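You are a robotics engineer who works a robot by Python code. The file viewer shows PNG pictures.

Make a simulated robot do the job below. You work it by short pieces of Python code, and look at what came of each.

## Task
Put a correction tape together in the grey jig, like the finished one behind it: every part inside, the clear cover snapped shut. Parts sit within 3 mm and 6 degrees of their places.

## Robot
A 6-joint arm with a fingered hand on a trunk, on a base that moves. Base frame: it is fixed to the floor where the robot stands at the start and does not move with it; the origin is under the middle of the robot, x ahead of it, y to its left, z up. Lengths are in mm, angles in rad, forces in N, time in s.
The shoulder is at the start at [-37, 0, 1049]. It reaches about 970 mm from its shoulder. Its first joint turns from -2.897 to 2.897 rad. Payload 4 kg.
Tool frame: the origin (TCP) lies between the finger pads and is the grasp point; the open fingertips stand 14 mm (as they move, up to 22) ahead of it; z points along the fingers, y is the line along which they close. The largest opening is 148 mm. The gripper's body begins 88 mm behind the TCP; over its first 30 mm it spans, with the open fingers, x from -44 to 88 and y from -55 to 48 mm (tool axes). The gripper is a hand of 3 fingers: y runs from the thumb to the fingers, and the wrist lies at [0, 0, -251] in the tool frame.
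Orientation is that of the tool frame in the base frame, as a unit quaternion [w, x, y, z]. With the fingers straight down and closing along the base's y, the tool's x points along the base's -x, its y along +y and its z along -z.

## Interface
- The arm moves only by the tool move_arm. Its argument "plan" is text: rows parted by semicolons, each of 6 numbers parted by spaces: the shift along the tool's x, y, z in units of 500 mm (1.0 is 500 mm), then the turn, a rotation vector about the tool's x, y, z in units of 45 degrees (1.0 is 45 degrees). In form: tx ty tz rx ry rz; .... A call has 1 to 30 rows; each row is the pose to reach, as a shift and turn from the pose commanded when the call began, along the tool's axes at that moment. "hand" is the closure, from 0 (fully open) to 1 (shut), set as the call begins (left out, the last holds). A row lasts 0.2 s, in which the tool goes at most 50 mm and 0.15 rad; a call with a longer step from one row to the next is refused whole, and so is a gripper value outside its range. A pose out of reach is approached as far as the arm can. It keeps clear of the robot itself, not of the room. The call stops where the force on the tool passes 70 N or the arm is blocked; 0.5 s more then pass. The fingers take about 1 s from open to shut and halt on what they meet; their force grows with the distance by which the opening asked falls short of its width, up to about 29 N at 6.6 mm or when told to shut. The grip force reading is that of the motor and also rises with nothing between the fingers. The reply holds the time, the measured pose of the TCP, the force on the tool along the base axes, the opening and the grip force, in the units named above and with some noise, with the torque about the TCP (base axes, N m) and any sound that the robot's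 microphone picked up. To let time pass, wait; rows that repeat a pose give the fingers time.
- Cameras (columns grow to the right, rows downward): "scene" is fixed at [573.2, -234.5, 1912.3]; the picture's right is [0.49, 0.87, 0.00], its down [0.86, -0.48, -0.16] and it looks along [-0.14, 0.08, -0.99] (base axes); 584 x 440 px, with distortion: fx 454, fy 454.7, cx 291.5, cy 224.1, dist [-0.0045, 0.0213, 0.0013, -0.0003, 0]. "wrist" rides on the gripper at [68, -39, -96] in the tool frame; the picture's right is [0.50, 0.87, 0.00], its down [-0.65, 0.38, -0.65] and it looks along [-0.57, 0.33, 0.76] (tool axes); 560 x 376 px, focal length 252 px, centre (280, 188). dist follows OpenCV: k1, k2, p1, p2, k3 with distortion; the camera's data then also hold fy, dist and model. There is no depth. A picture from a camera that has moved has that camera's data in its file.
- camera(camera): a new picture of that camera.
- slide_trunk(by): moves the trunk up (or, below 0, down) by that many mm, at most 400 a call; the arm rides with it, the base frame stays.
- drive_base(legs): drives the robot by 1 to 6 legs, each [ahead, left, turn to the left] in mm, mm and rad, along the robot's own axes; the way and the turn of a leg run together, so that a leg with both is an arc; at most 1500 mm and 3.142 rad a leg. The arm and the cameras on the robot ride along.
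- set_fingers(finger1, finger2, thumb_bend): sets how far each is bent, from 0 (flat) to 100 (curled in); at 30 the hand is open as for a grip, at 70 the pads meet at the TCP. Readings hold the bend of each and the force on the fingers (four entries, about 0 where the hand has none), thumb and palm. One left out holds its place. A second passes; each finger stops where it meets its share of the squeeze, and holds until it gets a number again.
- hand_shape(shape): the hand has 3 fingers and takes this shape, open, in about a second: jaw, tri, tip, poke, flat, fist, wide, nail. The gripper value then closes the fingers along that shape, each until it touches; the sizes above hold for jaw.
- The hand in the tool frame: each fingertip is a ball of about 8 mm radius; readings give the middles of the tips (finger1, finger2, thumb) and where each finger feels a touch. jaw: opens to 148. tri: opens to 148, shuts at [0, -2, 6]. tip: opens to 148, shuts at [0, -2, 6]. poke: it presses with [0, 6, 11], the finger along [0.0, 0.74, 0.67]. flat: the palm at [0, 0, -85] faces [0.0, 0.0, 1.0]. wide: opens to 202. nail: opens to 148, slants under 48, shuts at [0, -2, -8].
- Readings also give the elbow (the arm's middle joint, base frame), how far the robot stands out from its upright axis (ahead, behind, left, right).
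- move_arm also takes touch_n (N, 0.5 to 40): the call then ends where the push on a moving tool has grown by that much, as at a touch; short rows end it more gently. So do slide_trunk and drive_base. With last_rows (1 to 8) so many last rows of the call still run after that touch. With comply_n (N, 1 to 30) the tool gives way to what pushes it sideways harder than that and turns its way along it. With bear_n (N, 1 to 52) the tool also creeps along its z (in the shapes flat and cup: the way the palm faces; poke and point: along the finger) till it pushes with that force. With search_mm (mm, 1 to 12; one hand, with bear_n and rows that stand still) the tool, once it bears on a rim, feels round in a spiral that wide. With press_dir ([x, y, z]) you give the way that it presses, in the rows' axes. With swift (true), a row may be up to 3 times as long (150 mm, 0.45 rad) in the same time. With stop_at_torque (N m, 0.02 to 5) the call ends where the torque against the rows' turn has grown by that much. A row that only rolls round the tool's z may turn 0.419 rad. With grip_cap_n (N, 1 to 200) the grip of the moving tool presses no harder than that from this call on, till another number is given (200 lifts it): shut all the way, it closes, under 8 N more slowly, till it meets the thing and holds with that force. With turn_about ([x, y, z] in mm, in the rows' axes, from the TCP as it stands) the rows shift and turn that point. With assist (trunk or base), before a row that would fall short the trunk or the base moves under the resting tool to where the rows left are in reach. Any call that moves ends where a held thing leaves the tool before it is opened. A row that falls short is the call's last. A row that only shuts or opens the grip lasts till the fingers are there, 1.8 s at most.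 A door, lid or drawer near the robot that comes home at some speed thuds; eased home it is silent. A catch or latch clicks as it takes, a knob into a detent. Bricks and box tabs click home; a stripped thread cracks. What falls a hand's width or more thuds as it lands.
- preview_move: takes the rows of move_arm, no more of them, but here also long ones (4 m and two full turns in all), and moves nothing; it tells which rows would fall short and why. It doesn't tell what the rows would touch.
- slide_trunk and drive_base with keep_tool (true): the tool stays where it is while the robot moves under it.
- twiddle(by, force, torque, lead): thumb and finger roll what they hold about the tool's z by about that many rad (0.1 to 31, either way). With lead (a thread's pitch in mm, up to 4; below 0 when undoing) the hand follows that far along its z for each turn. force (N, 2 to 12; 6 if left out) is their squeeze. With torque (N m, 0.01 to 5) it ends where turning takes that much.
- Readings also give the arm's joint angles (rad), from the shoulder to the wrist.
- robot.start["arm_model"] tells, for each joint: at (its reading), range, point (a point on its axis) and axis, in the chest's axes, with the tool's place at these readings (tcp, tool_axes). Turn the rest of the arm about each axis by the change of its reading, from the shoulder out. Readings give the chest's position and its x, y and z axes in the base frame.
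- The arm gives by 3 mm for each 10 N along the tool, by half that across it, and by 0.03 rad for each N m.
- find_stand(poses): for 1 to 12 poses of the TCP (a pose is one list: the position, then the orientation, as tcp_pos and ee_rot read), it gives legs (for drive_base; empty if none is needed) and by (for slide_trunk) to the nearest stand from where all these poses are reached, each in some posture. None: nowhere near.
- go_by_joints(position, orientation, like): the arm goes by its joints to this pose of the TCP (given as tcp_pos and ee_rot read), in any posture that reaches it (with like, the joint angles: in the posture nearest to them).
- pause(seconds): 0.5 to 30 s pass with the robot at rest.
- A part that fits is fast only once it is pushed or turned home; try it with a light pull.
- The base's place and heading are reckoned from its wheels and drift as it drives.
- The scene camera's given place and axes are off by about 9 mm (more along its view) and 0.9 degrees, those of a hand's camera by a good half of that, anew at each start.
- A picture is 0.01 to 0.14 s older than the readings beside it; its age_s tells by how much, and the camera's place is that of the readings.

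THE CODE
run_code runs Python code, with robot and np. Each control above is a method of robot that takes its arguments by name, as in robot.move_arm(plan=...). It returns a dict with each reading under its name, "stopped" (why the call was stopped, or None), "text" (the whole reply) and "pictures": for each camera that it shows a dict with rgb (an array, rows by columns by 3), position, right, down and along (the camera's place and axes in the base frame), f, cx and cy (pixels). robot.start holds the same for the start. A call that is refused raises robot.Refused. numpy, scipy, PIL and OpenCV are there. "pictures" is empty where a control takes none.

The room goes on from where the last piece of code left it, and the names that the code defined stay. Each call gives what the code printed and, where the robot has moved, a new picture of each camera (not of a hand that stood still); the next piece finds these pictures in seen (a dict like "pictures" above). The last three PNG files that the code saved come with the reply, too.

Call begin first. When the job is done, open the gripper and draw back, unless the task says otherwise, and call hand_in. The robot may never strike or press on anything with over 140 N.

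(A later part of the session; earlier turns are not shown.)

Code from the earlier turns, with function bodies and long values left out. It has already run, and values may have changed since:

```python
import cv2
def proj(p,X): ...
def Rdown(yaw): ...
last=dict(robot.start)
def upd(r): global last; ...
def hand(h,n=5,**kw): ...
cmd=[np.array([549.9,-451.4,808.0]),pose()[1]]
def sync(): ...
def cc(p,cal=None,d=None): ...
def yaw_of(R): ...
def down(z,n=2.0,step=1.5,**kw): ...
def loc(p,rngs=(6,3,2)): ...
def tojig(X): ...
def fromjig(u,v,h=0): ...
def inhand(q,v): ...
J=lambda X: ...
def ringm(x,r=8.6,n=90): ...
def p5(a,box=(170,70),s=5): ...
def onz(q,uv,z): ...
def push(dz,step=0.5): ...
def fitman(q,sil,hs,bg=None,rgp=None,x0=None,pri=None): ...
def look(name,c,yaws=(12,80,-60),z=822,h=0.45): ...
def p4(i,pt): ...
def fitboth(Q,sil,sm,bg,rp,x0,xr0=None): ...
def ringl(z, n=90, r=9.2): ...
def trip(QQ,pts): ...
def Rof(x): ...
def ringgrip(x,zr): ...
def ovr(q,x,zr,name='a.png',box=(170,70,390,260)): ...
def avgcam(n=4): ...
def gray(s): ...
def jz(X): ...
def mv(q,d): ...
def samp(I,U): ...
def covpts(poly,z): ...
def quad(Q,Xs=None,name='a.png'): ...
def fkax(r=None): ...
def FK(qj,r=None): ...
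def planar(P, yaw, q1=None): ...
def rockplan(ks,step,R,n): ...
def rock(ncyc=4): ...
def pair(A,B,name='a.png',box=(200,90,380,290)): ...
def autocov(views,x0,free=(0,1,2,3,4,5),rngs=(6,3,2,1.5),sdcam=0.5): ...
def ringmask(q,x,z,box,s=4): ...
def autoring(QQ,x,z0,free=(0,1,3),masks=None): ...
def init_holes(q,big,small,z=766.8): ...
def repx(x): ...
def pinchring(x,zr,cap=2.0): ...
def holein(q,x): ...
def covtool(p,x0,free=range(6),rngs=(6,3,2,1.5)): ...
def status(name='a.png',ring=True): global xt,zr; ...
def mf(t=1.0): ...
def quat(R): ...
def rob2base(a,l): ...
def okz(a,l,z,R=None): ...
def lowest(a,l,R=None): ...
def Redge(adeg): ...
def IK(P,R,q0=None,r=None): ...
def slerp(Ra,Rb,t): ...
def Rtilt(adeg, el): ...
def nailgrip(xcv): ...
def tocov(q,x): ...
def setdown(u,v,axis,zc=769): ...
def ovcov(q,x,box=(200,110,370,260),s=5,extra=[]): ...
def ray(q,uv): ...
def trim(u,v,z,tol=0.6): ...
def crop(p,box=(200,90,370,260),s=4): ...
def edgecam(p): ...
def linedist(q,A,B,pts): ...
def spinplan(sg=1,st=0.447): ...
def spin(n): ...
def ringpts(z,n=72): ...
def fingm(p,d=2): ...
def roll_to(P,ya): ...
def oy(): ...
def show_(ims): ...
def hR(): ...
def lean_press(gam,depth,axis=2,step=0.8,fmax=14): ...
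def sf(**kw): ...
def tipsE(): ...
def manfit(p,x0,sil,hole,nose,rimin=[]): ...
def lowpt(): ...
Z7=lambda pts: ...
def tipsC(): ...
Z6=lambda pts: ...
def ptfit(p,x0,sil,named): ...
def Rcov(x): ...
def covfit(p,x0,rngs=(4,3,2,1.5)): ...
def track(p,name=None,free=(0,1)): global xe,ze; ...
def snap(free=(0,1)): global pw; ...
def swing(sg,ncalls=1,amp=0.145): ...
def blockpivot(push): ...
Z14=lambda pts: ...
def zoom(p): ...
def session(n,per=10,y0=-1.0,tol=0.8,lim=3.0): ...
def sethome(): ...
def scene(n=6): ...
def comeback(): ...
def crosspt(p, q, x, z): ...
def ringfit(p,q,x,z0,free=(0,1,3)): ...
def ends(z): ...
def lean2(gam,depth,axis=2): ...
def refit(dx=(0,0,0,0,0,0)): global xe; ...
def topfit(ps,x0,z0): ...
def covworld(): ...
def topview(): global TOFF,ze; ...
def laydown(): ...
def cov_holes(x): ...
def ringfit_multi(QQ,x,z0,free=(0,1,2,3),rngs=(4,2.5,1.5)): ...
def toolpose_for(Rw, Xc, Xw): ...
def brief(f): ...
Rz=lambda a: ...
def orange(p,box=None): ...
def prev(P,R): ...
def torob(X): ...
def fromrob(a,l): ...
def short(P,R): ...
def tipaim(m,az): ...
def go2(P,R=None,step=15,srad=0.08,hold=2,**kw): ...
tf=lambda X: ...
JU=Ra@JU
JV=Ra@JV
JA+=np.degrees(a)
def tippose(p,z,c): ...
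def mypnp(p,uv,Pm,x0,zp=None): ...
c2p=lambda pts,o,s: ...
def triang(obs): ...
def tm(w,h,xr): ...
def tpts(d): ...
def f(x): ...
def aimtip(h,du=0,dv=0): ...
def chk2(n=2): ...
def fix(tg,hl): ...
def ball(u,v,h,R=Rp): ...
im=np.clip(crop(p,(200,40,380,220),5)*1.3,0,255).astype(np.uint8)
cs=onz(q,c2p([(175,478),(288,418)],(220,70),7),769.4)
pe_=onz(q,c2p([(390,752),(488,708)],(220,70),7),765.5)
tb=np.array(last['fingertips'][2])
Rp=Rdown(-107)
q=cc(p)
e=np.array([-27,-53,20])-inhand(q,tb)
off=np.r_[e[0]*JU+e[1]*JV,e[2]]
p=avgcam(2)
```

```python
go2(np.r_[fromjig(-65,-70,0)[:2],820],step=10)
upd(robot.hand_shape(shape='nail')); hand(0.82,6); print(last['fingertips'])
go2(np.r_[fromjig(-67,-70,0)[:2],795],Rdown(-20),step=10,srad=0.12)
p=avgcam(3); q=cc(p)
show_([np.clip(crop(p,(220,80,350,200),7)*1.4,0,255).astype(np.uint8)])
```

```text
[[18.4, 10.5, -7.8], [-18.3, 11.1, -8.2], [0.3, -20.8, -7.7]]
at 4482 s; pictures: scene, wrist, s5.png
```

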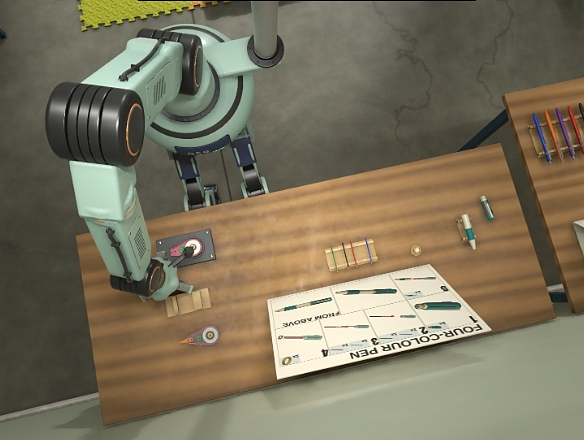

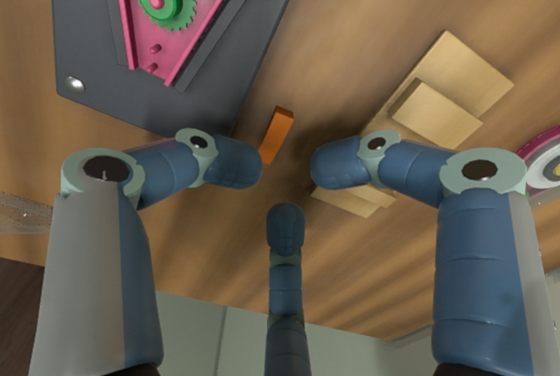

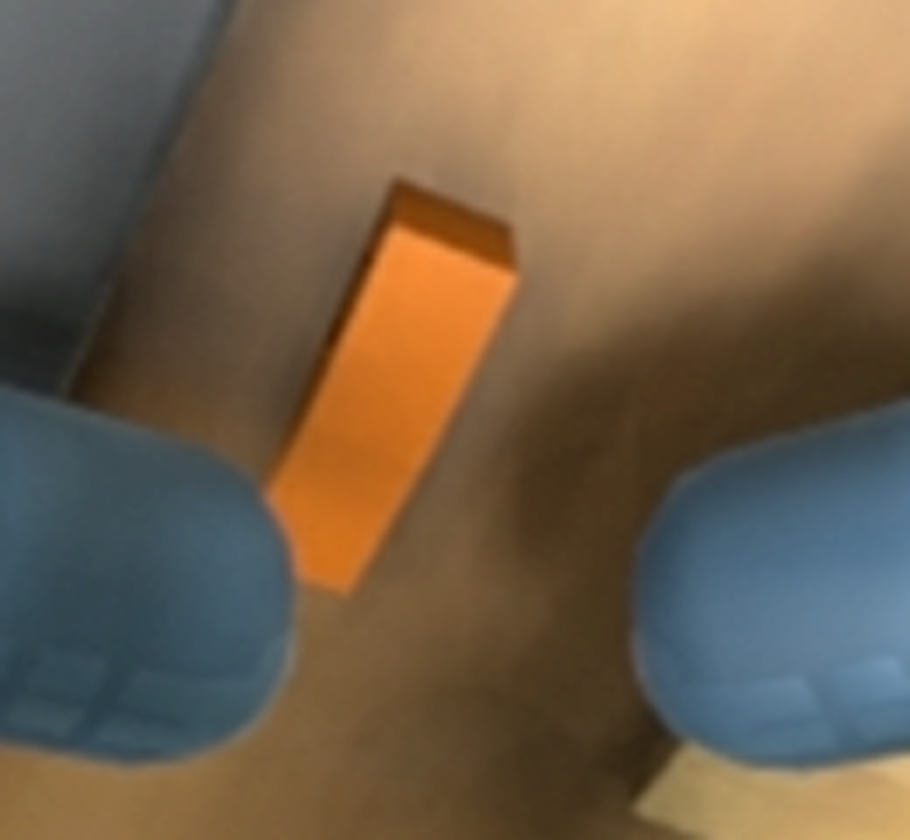

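```python
cs=onz(q,c2p([(396,222),(521,274)],(220,80),7),769.4); pe_=onz(q,c2p([(348,596)],(220,80),7),765.5)
print(tojig(cs),tojig(pe_))
ax=(cs[1]-pe_[0])[:2]; az=np.degrees(np.arctan2(ax[1],ax[0])); print(az)
Rg=Rdown(az-90); P=cs.mean(0)+Rg[:,0]*(-13)+Rg[:,1]*6.0; print(J(P))
go2(np.r_[P[:2],785],Rg,step=8); go2(np.r_[P[:2],773],step=4)
down(756,n=2.0,step=0.7); print(last['finger forces'],last.get('touch'))
p=avgcam(2); show_([np.clip(crop(p,(200,110,380,240),5)*1.4,0,255).astype(np.uint8)])
```

```text
[[-49.89 -55.9   -0.7 ]
 [-49.18 -65.79  -0.7 ]] [[-83.5  -68.53  -4.6 ]]
77.38044574012278
[-62.  -67.9 769.4]
down: [377.5, -466.2, 769.5] [-0.1, -0.7, 0.8] stopped in row 7: the force on the tool changed by as much as was asked; the commanded pose now lies on the row's line, as far along as the tool got
[0.1, 0.0, 0.0, 0.0, 1.0, 0.0] [None, None, [-0.3, -28.2, -2.2]]
at 4487 s; pictures: scene, wrist, s6.png
```

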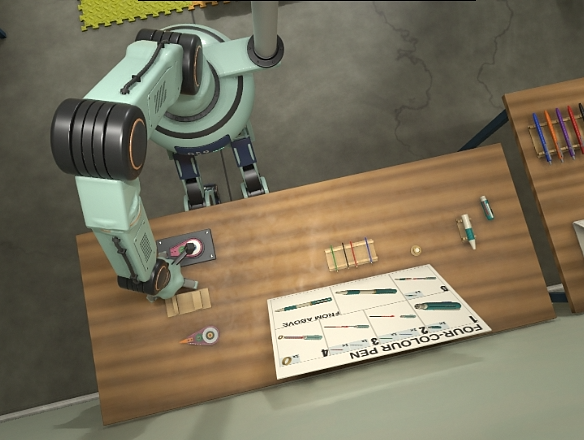

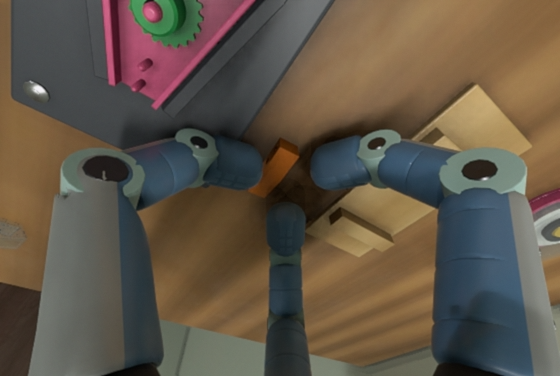

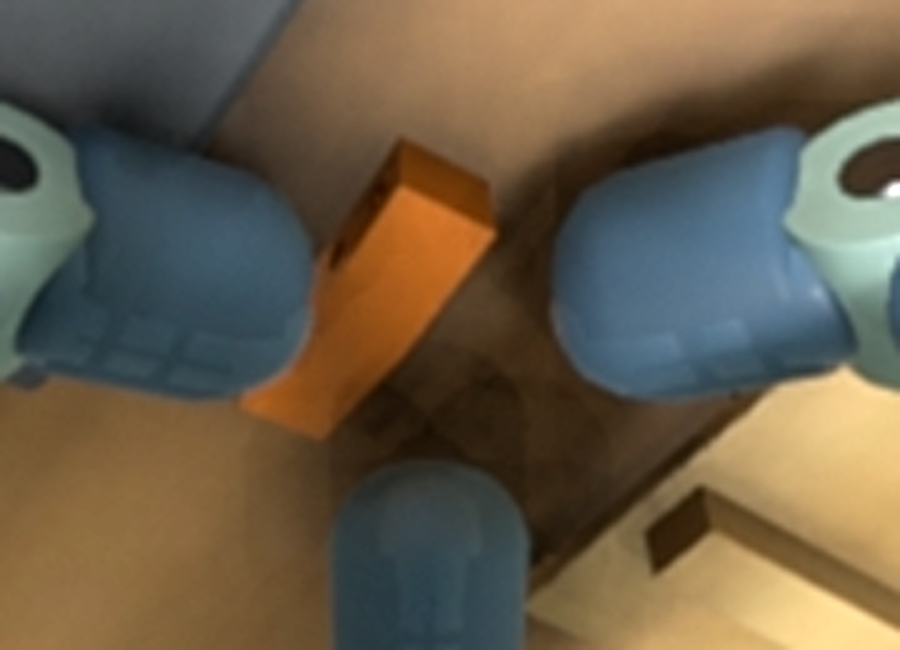

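```python
go2(cmd[0]+[0,0,8],step=3); go2(cmd[0]+[0,0,35],step=10)
upd(robot.hand_shape(shape='poke')); tb=np.array(last['fingertips'][2])
go2(ball(-35,-60,20),Rp,step=10,srad=0.12)
go2(ball(-35,-60,1.5),step=2.5,touch_n=2.5,soft=True); print(last['stopped'])
if not last['stopped']:
    go2(ball(-60,-61,1.5),step=1.5,touch_n=2.5,soft=True); print(last['stopped'])
    go2(ball(-85,-65,1.5),step=1.5,touch_n=2.5,soft=True); print(last['stopped'])
go2(cmd[0]+np.r_[2*JU,3],step=2); go2(cmd[0]+[0,0,35],step=8)
upd(robot.hand_shape(shape='nail')); hand(0.82,6)
go2(np.r_[fromjig(-100,-68,0)[:2],797],Rdown(-20),step=10,srad=0.12)
p=avgcam(3); q=cc(p)
show_([np.clip(crop(p,(220,70,350,200),7)*1.4,0,255).astype(np.uint8)])
```

```text
None
None
None
at 4515 s; pictures: scene, wrist, s0.png
```

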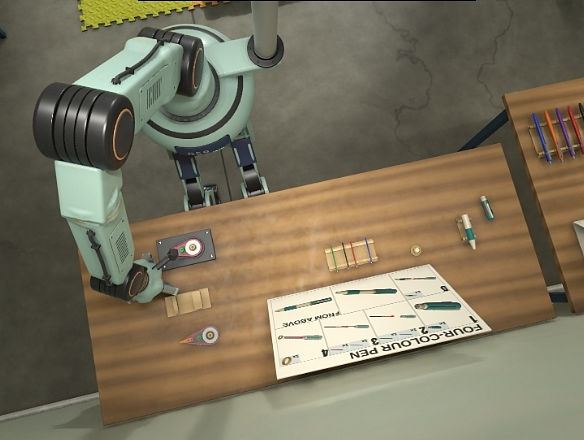

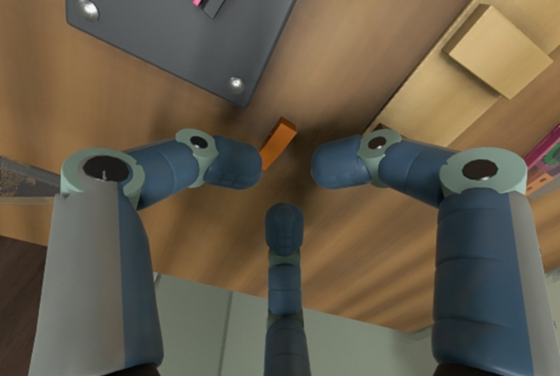

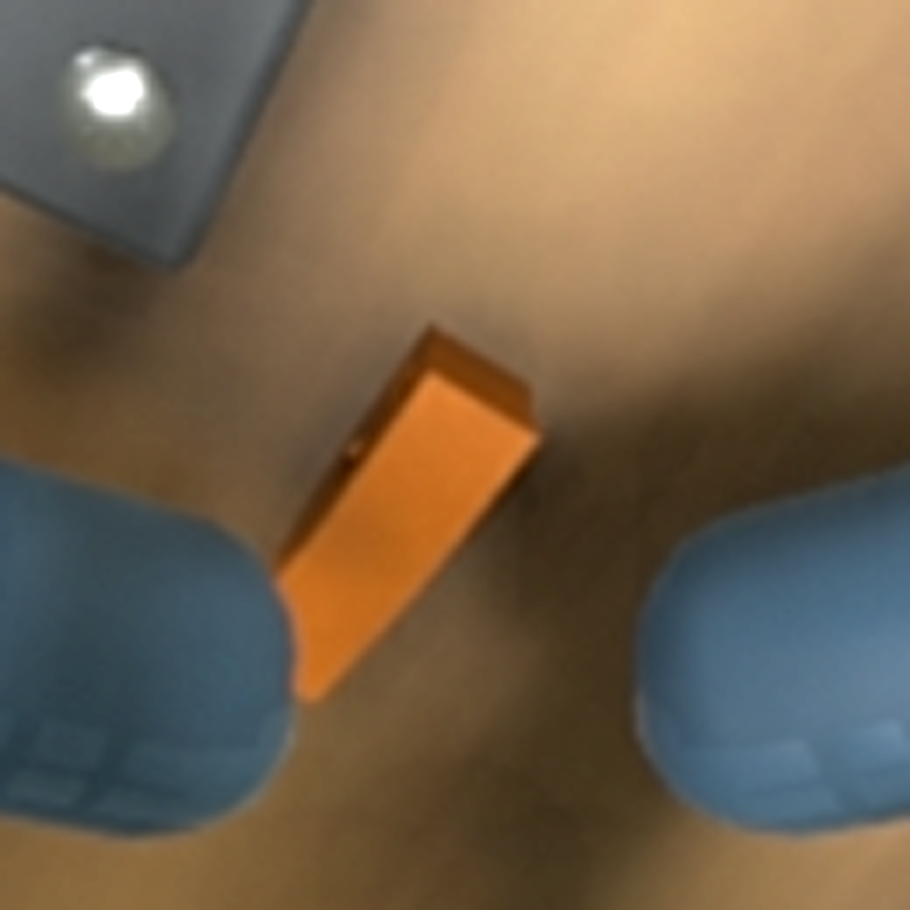

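```python
cs=onz(q,c2p([(432,372),(543,436)],(220,70),7),769.4); pe_=onz(q,c2p([(316,704)],(220,70),7),765.5)
print(tojig(cs),tojig(pe_))
ax=(cs[1]-pe_[0])[:2]; az=np.degrees(np.arctan2(ax[1],ax[0])); print(az)
Rg=Rdown(az-90); P=cs.mean(0)+Rg[:,0]*(-13)+Rg[:,1]*4.8; print(J(P))
go2(np.r_[P[:2],785],Rg,step=8); go2(np.r_[P[:2],773],step=4)
down(756,n=2.0,step=0.7); print(last['finger forces'],last.get('touch'))
if last['tcp_pos'][2]<761:
    hand(1.0,10,grip_cap_n=4,bear_n=2); sync()
    print(last['fingertips'],last['finger forces'],last.get('touch'))
    go2(cmd[0]+[0,0,15],step=3)
    print(last['fingertips'],last['finger forces'],last.get('touch'))
p=avgcam(3); show_([np.clip(crop(p,(245,135,320,225),10)*1.6,0,255).astype(np.uint8)])
```

```text
[[-87.82 -59.16  -0.7 ]
 [-88.58 -69.28  -0.7 ]] [[-122.77  -65.86   -4.6 ]]
67.11269537923687
[-101.6  -67.7  769.4]
down: [366.2, -504.2, 759.9] [-1.0, 0.7, -0.3] stopped in row 23: the force on the tool changed by as much as was asked; the commanded pose now lies on the row's line, as far along as the tool got
[0.0, 0.0, 0.1, 0.1, 0.3, 0.0] None
[[12.2, 7.5, -9.0], [-11.3, 6.2, -8.3], [0.4, -14.3, -8.8]] [1.9, 2.2, 0.1, 0.0, 5.8, 0.1] [[8.9, 1.9, -7.7], [-9.3, 0.9, -4.8], [-1.4, -11.5, -5.3]]
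[[12.9, 7.0, -7.5], [-12.5, 5.9, -8.8], [0.4, -14.3, -8.8]] [1.5, 1.1, 0.1, 0.0, 2.4, 0.1] [[8.0, 2.3, -8.9], [-11.1, -0.2, -6.7], [-0.7, -8.8, -7.8]]
at 4526 s; pictures: scene, wrist, s1.png
```

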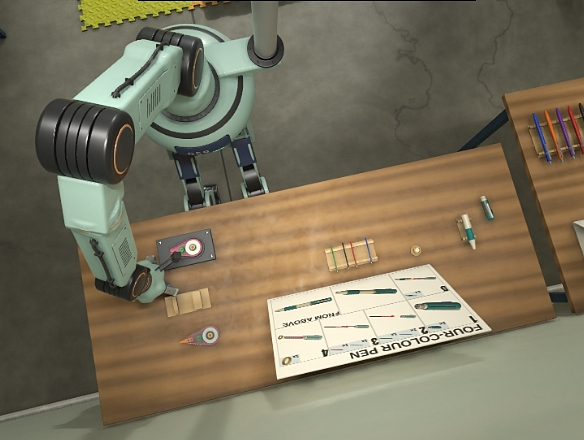

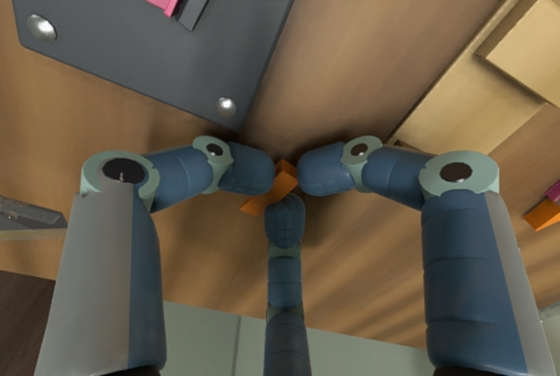

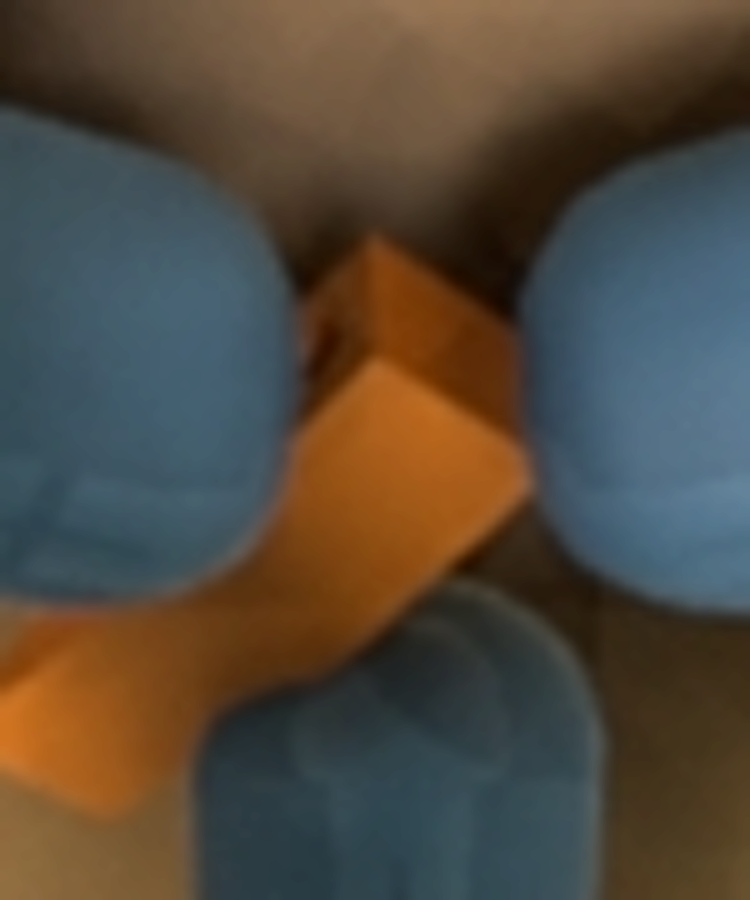

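```python
go2(np.r_[cmd[0][:2],765],step=4); down(757,n=1.2,step=0.7)
hand(0.82,6); go2(cmd[0]+[0,0,16],step=4)
p=avgcam(3); q=cc(p); show_([np.clip(crop(p,(225,110,335,220),8)*1.5,0,255).astype(np.uint8)])
```

```text
down: [365.6, -503.6, 760.0] [-1.3, -1.1, 1.1] stopped in row 11: the force on the tool changed by as much as was asked; the commanded pose now lies on the row's line, as far along as the tool got
at 4534 s; pictures: scene, wrist, s2.png
```

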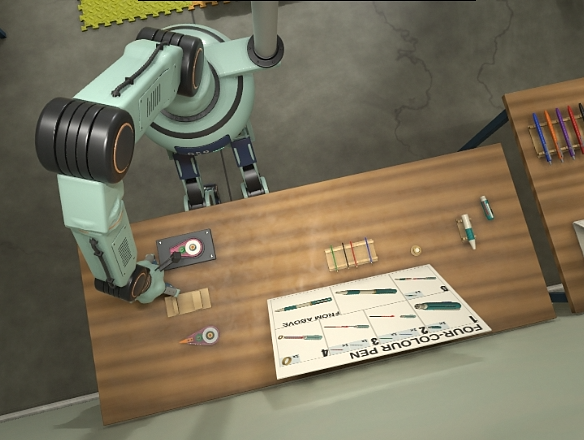

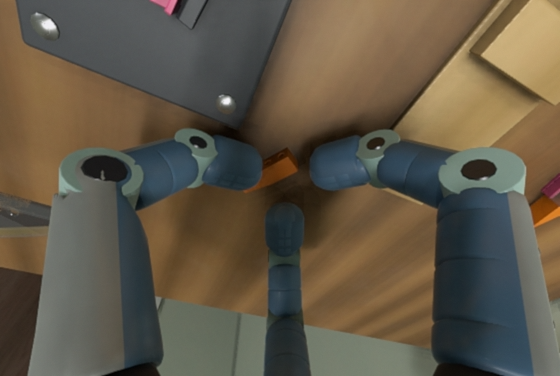

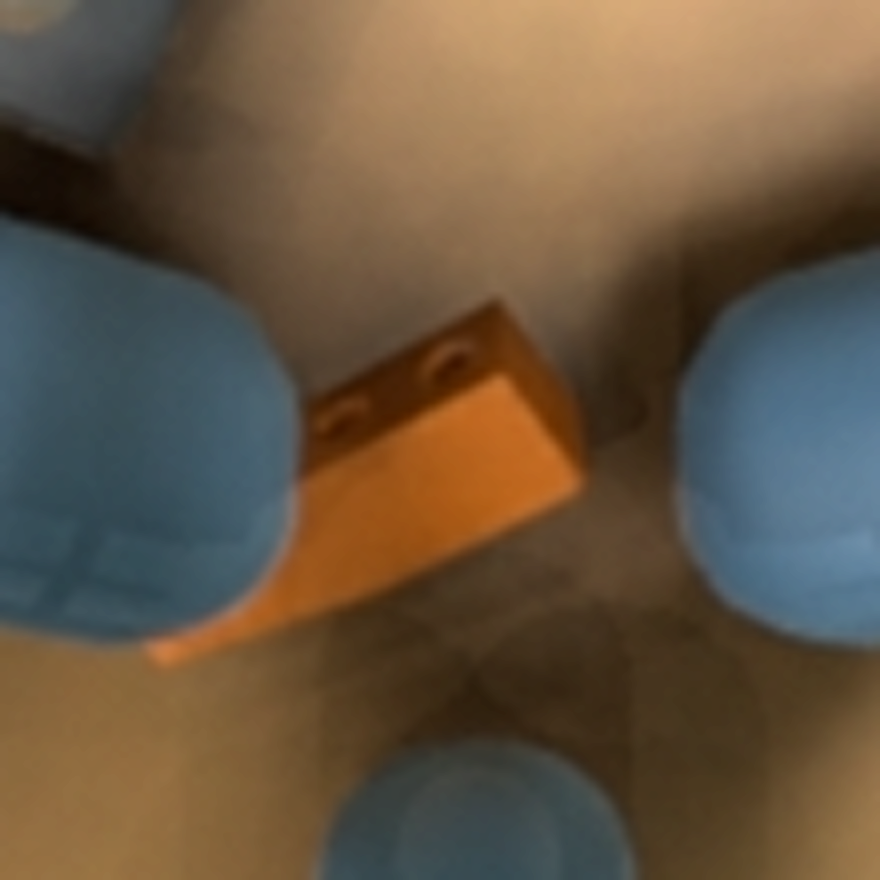

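```python
cs=onz(q,c2p([(504,376),(584,484)],(225,110),8),769.4); pe_=onz(q,c2p([(163,668)],(225,110),8),765.5)
print(tojig(cs),tojig(pe_))
ax=(cs[1]-pe_[0])[:2]; az=np.degrees(np.arctan2(ax[1],ax[0])); print(az)
Rg=Rdown(az-90); P=cs.mean(0)+Rg[:,0]*(-17)+Rg[:,1]*4.3; print(J(P))
go2(np.r_[P[:2],780],Rg,step=8); go2(np.r_[P[:2],773],step=4)
down(756,n=2.0,step=0.7); print(last['finger forces'],last.get('touch'))
if last['tcp_pos'][2]<761:
    hand(1.0,10,grip_cap_n=4,bear_n=2); sync()
    print(last['fingertips'],last['finger forces'],last.get('touch'))
    go2(cmd[0]+[0,0,15],step=3)
    print(last['fingertips'],last['finger forces'],last.get('touch'))
p=avgcam(3); show_([np.clip(crop(p,(245,135,320,225),10)*1.6,0,255).astype(np.uint8)])
```

```text
[[-94.03 -64.79  -0.7 ]
 [-99.17 -72.9   -0.7 ]] [[-128.42  -55.08   -4.6 ]]
41.45429464289633
[-113.4  -63.7  769.4]
down: [359.5, -513.2, 766.3] [-0.5, 0.4, 0.7] stopped in row 11: the force on the tool changed by as much as was asked; the commanded pose now lies on the row's line, as far along as the tool got
[0.0, 0.0, 0.0, 0.0, 1.2, 0.0] [None, None, [0.0, -43.5, -5.1]]
at 4540 s; pictures: scene, wrist, s3.png
```

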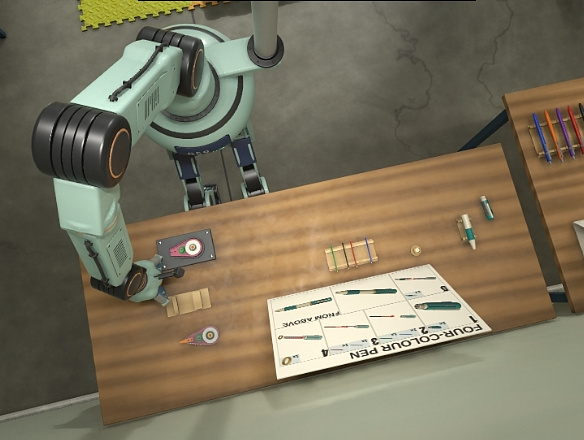

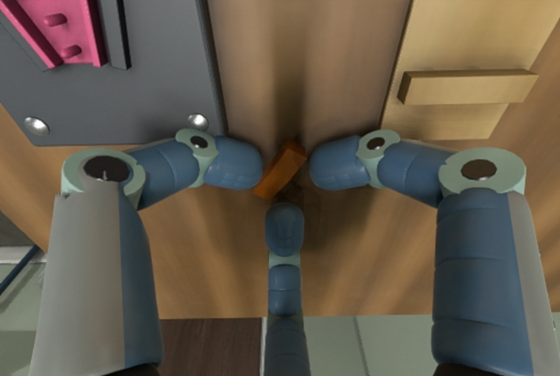

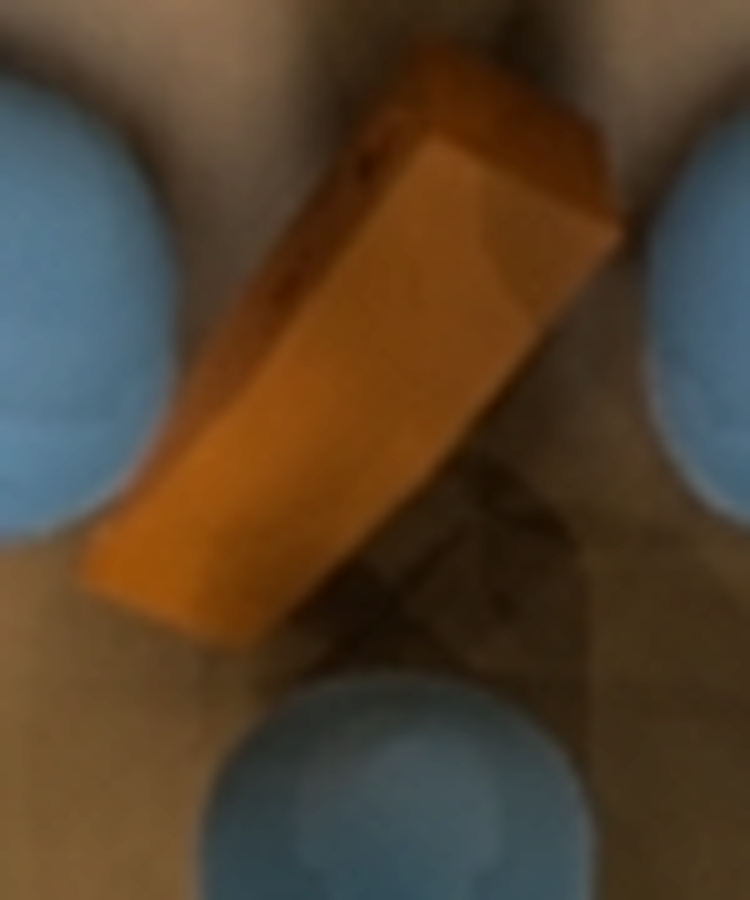

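```python
q=cc(p); cs=onz(q,c2p([(432,134),(626,232)],(245,135),10),769.4); pe_=onz(q,c2p([(78,585),(245,655)],(245,135),10),765.5)
ax=(cs.mean(0)-pe_.mean(0))[:2]; az=np.degrees(np.arctan2(ax[1],ax[0])); print(az,last['joint angles'],yaw_of(cmd[1]))
go2(cmd[0]+[0,0,20],step=5)
j7=last['joint angles'][6]; y0=yaw_of(cmd[1]); ymin=y0-np.degrees(2.93-j7); print(ymin,az-270)
yt=max(ymin,az-270)
a3=np.r_[ax/np.linalg.norm(ax),0]
Rg=Rdown(yt); P=cs.mean(0)-a3*17+Rg[:,1]*5.0
go2(cmd[0],Rdown((y0+yt)/2),srad=0.14); go2(np.r_[P[:2],786],Rg,srad=0.14); print(last['joint angles'])
go2(np.r_[P[:2],773],step=4)
down(756,n=2.0,step=0.7); print(last['finger forces'],last.get('touch'))
if last['tcp_pos'][2]<761:
    hand(1.0,10,grip_cap_n=4,bear_n=2); sync()
    print(last['fingertips'],last['finger forces'],last.get('touch'))
    go2(cmd[0]+[0,0,15],step=3)
    print(last['fingertips'],last['finger forces'],last.get('touch'))
p=avgcam(3); show_([np.clip(crop(p,(245,125,320,225),9)*1.6,0,255).astype(np.uint8)])
```

```text
40.90526079915259 [0.45, 0.543, 0.0, 2.039, 0.195, 0.407, -0.065] -48.54570535710368
-219.51631142414135 -229.0947392008474
[0.454, 0.483, 0.0, 2.075, 0.19, 0.428, 2.92]
down: [353.8, -507.6, 759.6] [0.4, 0.1, 0.6] stopped in row 22: the force on the tool changed by as much as was asked; the commanded pose now lies on the row's line, as far along as the tool got
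[0.0, 0.0, 0.0, 0.1, 0.5, 0.0] [None, None, [-0.5, -20.5, 0.4]]
[[11.3, 7.0, -9.0], [-10.3, 7.7, -9.6], [-0.1, -14.5, -9.3]] [2.8, 1.1, 0.1, 0.0, 3.8, 0.0] [[9.6, 0.2, -3.5], [-11.1, 1.8, -8.5], [0.3, -9.7, -7.1]]
[[12.3, 6.3, -8.6], [-12.9, 7.2, -8.9], [-0.1, -14.9, -8.3]] [2.9, 1.4, 0.1, 0.1, 3.7, 0.0] [[10.3, -0.5, -3.7], [-11.6, 1.2, -9.5], [-0.2, -9.2, -8.1]]
at 4558 s; pictures: scene, wrist, s4.png
```

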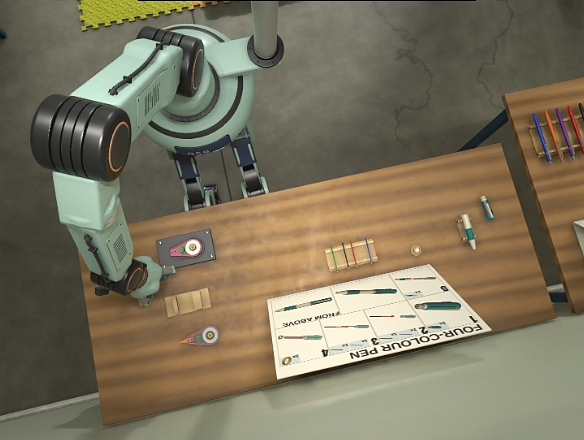

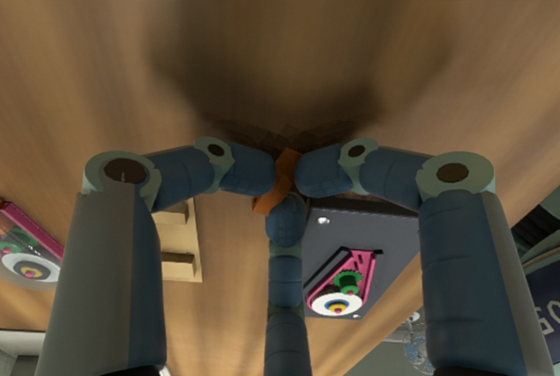

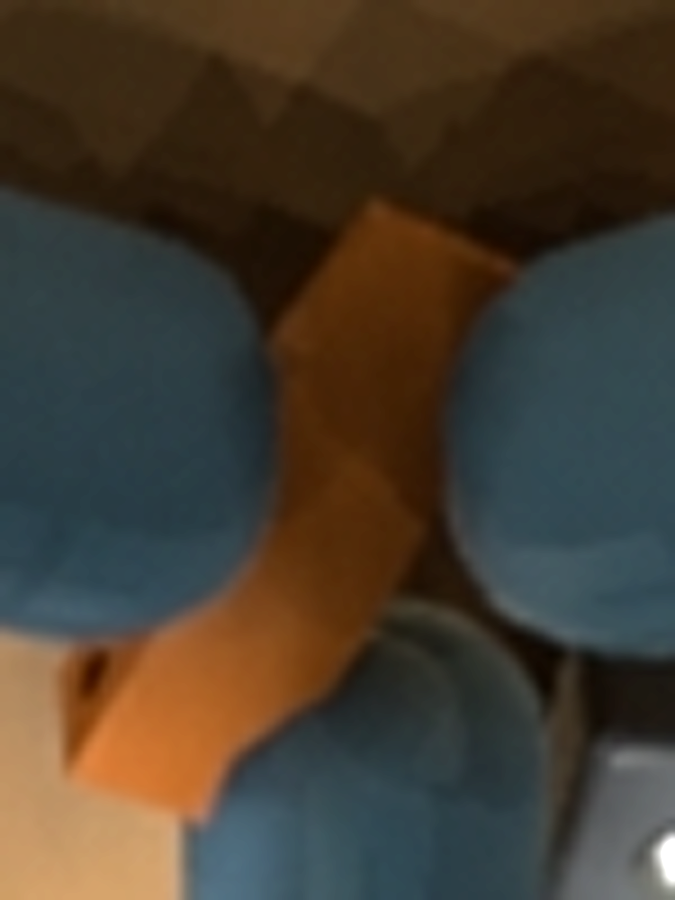

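```python
Rg=Rdown(JA-270)
go2(cmd[0]+[0,0,10],step=5)
go2(np.r_[fromjig(-47,-98.9,0)[:2],785],Rg,step=8,srad=0.05)
go2(np.r_[cmd[0][:2],769],step=4)
p=avgcam(3); q=cc(p); print(J(q['T']),last['finger forces'])
im=np.clip(crop(p,(200,90,380,250),5)*1.6,0,255).astype(np.uint8)
for u in range(-95,15,5):
    X=(proj(q,fromjig(u,-105,-6.1))[0]-(200,90)+.5)*5
    cv2.circle(im,(int(X[0]),int(X[1])),2,(0,255,255),-1)
show_([im])
```

```text
[-47.7 -99.5 767.4] [3.0, 1.5, 0.1, 0.1, 3.6, 0.1]
at 4563 s; pictures: scene, wrist, s5.png
```

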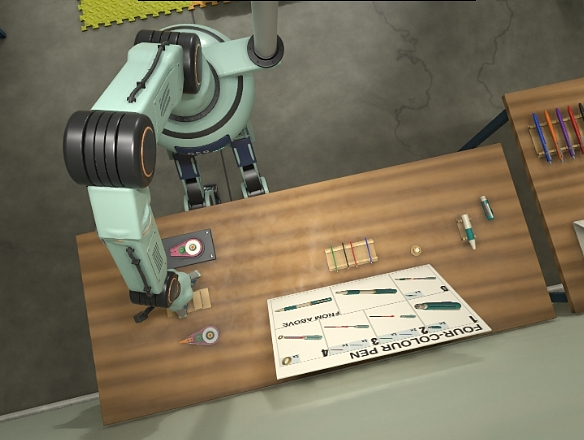

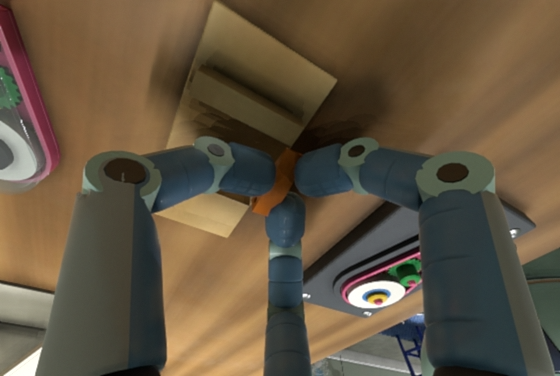

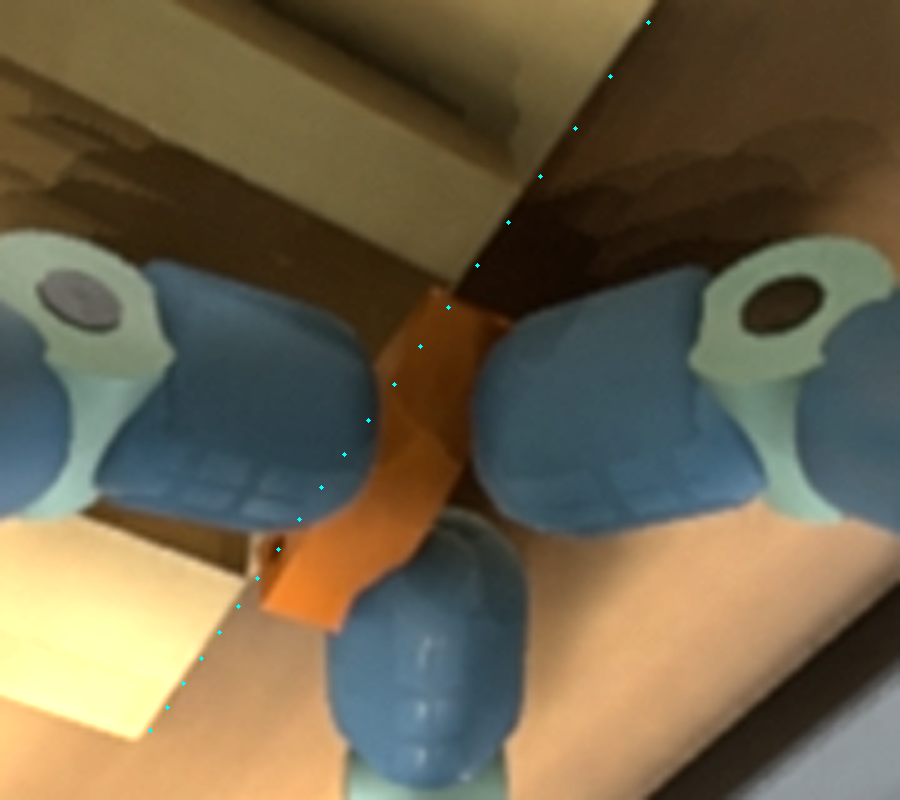

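```python
down(761,n=1.0,step=0.6)
hand(0.72,7)
p=avgcam(2); a=np.clip(crop(p,(200,90,380,250),4)*1.6,0,255).astype(np.uint8)
go2(cmd[0]+[0,0,25],step=5)
p=avgcam(3); q=cc(p)
show_([a,np.clip(crop(p,(200,70,380,230),4)*1.6,0,255).astype(np.uint8)])
```

```text
down: [413.2, -459.2, 764.0] [-0.1, -0.2, 0.6] stopped in row 11: the force on the tool changed by as much as was asked; the commanded pose now lies on the row's line, as far along as the tool got
at 4571 s; pictures: scene, wrist, s6.png
```

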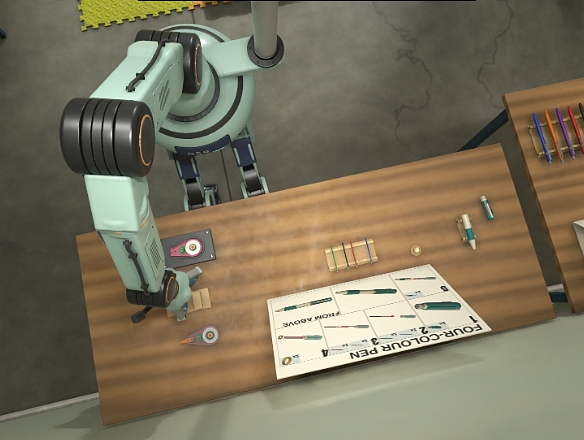

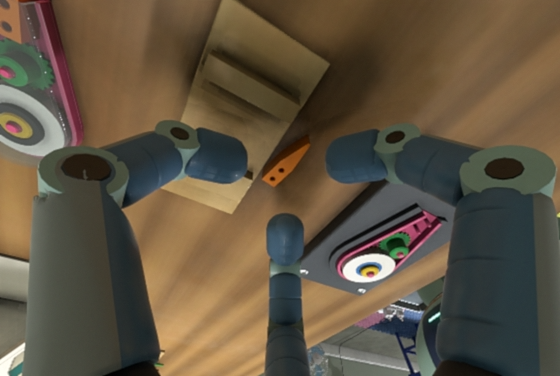

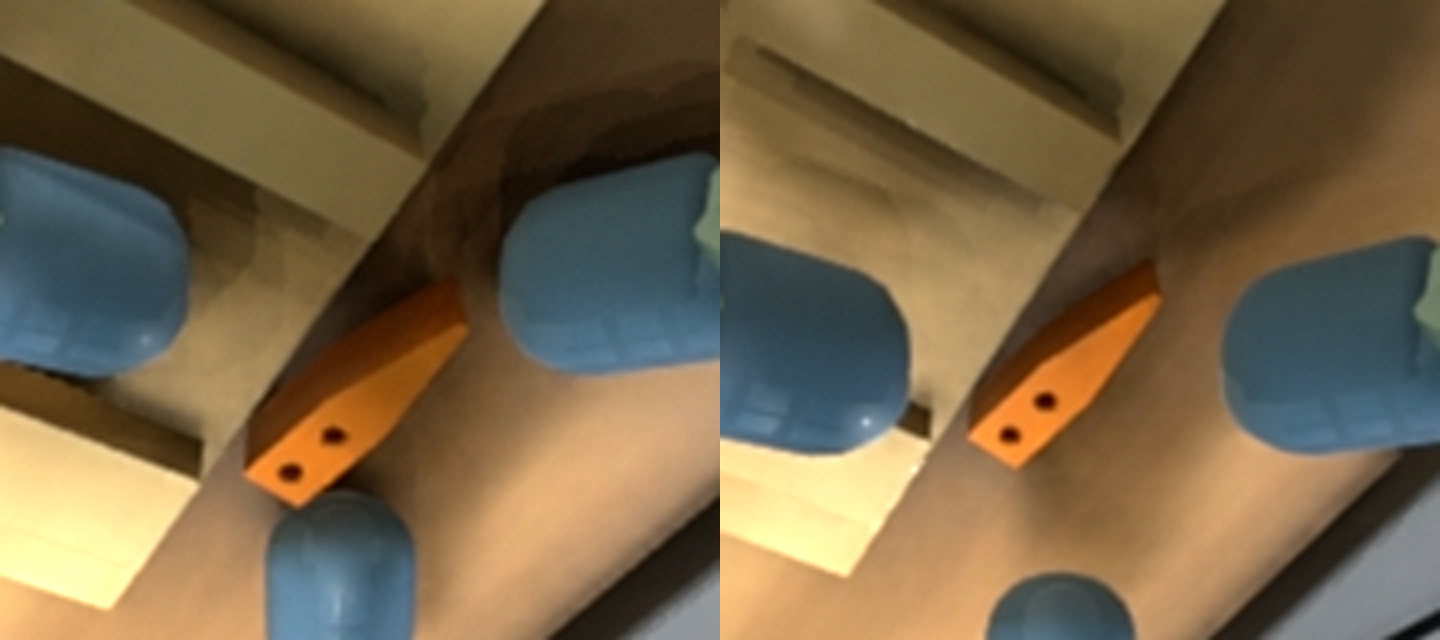

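```python
H=onz(q,c2p([(1046-720,401),(1010-720,435),(1161-720,298)],(200,70),4),769.7); print(tojig(H))
a3=(H[2]-H[1]); a3/=np.linalg.norm(a3); rear=H[1]-4*a3
go2(cmd[0]+[0,0,25],step=10)
upd(robot.hand_shape(shape='poke')); tb=np.array(last['fingertips'][2])
Rp=Rdown(-107)
bw=lambda X,z: np.r_[X[:2],z]-Rp@tb
s0=rear-a3*13+np.r_[JV,0]*1.5; print(tojig(s0))
go2(bw(s0,795),Rp,step=10,srad=0.14)
go2(bw(s0,771.6),step=2.5,touch_n=2.5,soft=True); print(last['stopped'])
if not last['stopped']:
    go2(bw(rear+a3*0,771.6),step=1.5,touch_n=2.5,soft=True); print(last['stopped'])
    go2(bw(rear+a3*40,771.6),step=1.6,touch_n=2.5,soft=True); print(last['stopped'])
go2(cmd[0]-a3*2+[0,0,3],step=2); go2(cmd[0]+[0,0,18]+a3*10,step=8)
p=avgcam(2); q=cc(p)
show_([np.clip(crop(p,(220,70,380,230),5)*1.5,0,255).astype(np.uint8)])
```

```text
[[-39.97 -97.8   -0.4 ]
 [-32.26 -99.23  -0.4 ]
 [-61.36 -93.24  -0.4 ]]
[ -15.61 -101.16   -0.4 ]
stopped in row 10: the force on the tool changed by as much as was asked; the commanded pose now lies on the row's line, as far along as the tool got
at 4581 s; pictures: scene, wrist, s0.png
```

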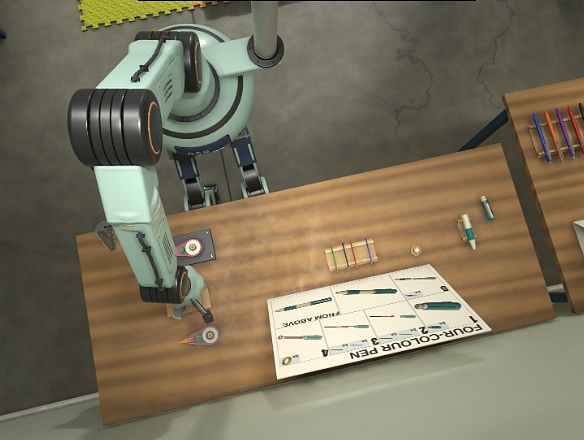

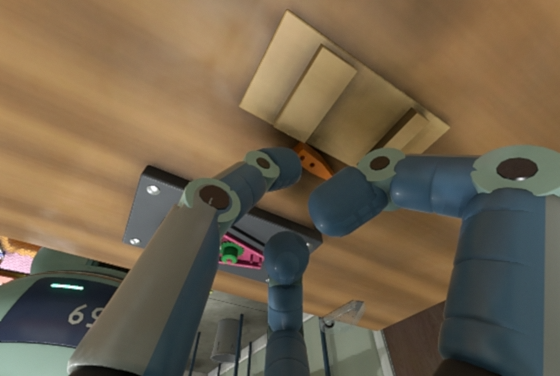

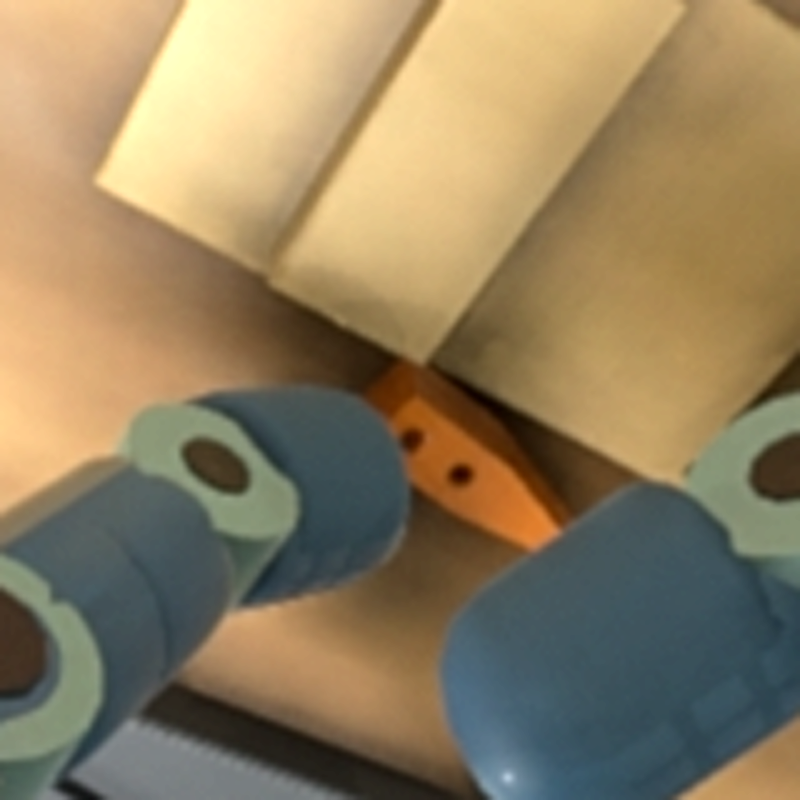

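```python
s0=fromjig(-16,-96.5,0)
go2(bw(s0,790),step=6)
go2(bw(s0,771.8),step=2.5,touch_n=2.5,soft=True); print(last['stopped'])
if not last['stopped']:
    for (u,v) in [(-25,-98),(-34,-98.7),(-66,-92.5)]:
        go2(bw(fromjig(u,v,0),771.8),step=1.5,touch_n=2.5,soft=True); print(last['stopped'])
        if last['stopped']: break
go2(cmd[0]-a3*2+[0,0,3],step=2); go2(cmd[0]+[0,0,25]+a3*5,step=8)
p=avgcam(2); q=cc(p)
show_([np.clip(crop(p,(220,70,380,230),5)*1.5,0,255).astype(np.uint8)])
```

```text
None
stopped in row 3: the force on the tool changed by as much as was asked; the commanded pose now lies on the row's line, as far along as the tool got
at 4588 s; pictures: scene, wrist, s1.png
```

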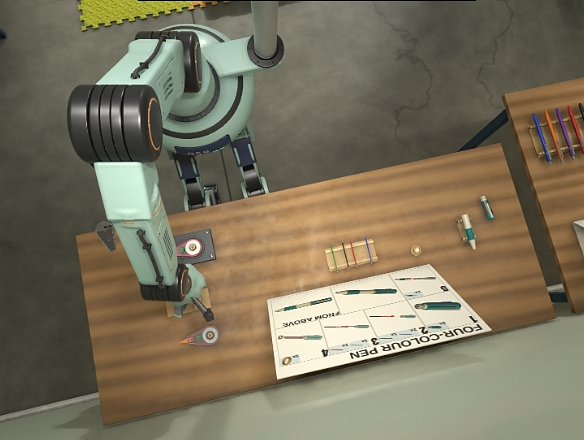

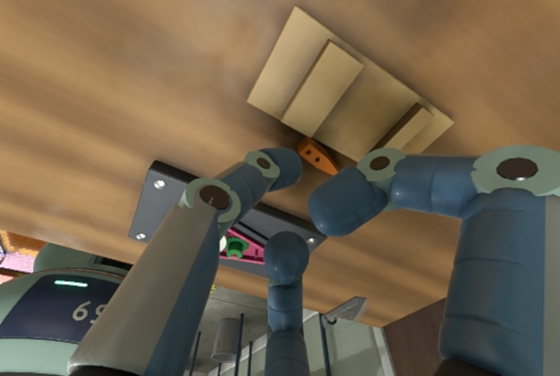

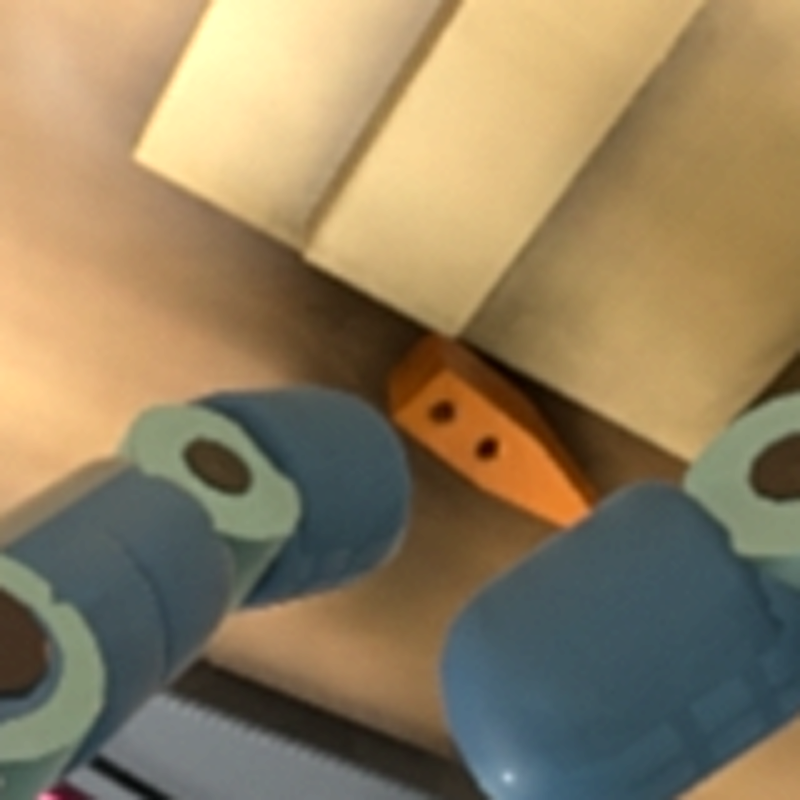

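```python
s0=fromjig(-16,-95,0)
go2(bw(s0,790),step=6)
go2(bw(s0,771.8),step=2.5,touch_n=2.5,soft=True); print(last['stopped'])
if not last['stopped']:
    for (u,v) in [(-31,-95),(-38,-98),(-64,-94)]:
        go2(bw(fromjig(u,v,0),771.8),step=1.5,touch_n=2.5,soft=True); print(last['stopped'],last['ft_force'],last.get('touch'))
        if last['stopped']: break
go2(cmd[0]-a3*2+[0,0,3],step=2); go2(cmd[0]+[0,0,30]+a3*5,step=8)
p=avgcam(2); q=cc(p)
show_([np.clip(crop(p,(220,70,380,230),5)*1.5,0,255).astype(np.uint8)])
```

```text
None
None [0.1, -0.5, -1.0] None
None [0.7, 0.6, 0.8] None
None [-0.8, -0.6, 0.1] None
at 4603 s; pictures: scene, wrist, s2.png
```

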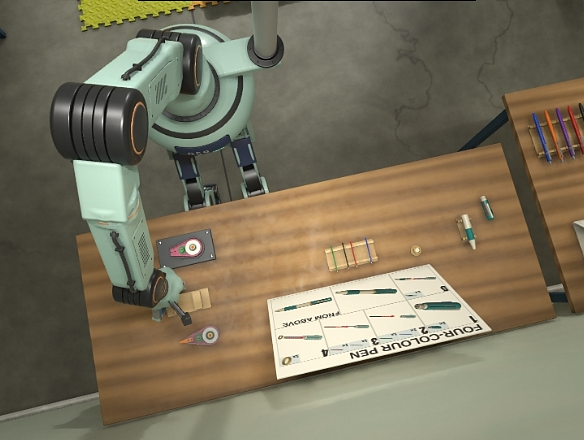

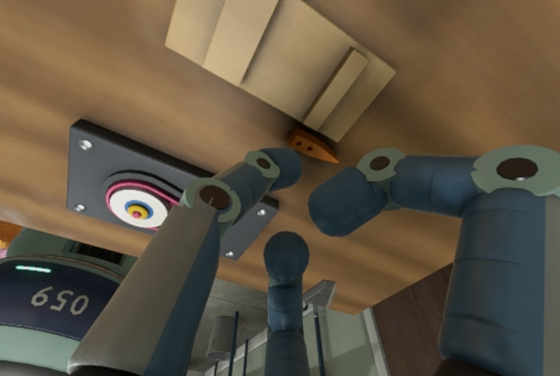

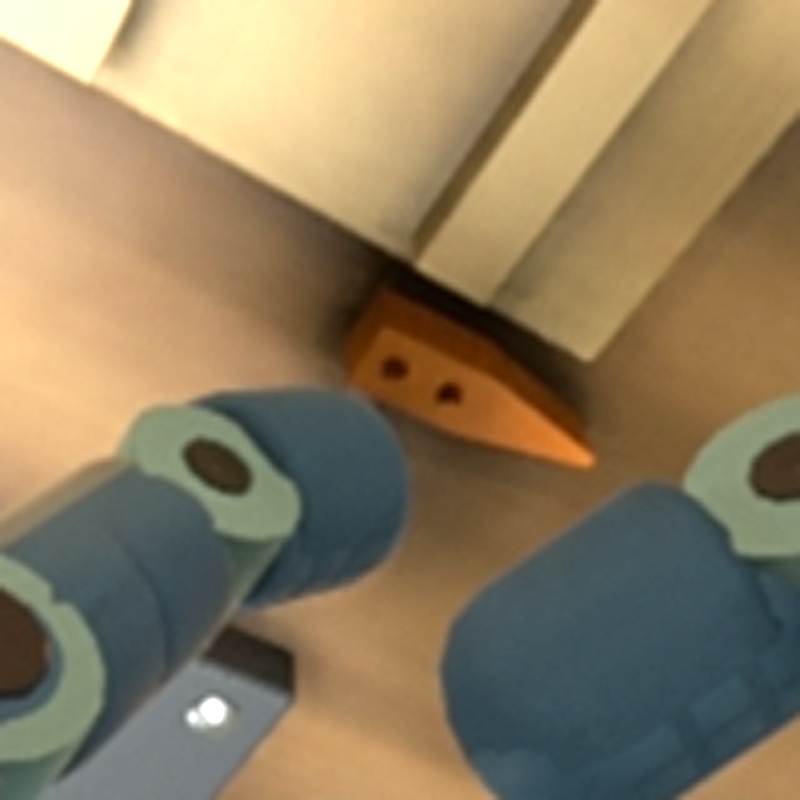

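```python
H=onz(q,c2p([(448,394),(394,368),(594,464)],(220,70),5),769.7); Hj=tojig(H); print(Hj)
go2(bw(fromjig(-58,-95,0),790),step=6)
go2(bw(fromjig(-58,-95,0),771.8),step=2.5,touch_n=2.5,soft=True); print(last['stopped'])
if not last['stopped']:
    for (u,v) in [(-80,-95),(-88,-98),(-125,-98)]:
        go2(bw(fromjig(u,v,0),771.8),step=1.5,touch_n=2.5,soft=True); print(last['stopped'],last['ft_force'],last.get('touch'))
        if last['stopped']: break
go2(cmd[0]+np.r_[2*JU,3],step=2); go2(cmd[0]+[0,0,35],step=8)
upd(robot.hand_shape(shape='nail')); hand(0.8,6)
go2(np.r_[fromjig(-145,-98,0)[:2],797],Rdown(-30),step=10,srad=0.12)
p=avgcam(3); q=cc(p)
show_([np.clip(crop(p,(220,70,350,200),7)*1.4,0,255).astype(np.uint8)])
```

```text
[[ -80.02  -95.29   -0.4 ]
 [ -72.16  -95.04   -0.4 ]
 [-102.59  -96.05   -0.4 ]]
None
None [1.1, 0.4, -0.2] None
None [0.6, 0.1, -0.5] None
None [0.5, -0.3, 1.6] None
at 4627 s; pictures: scene, wrist, s3.png
```

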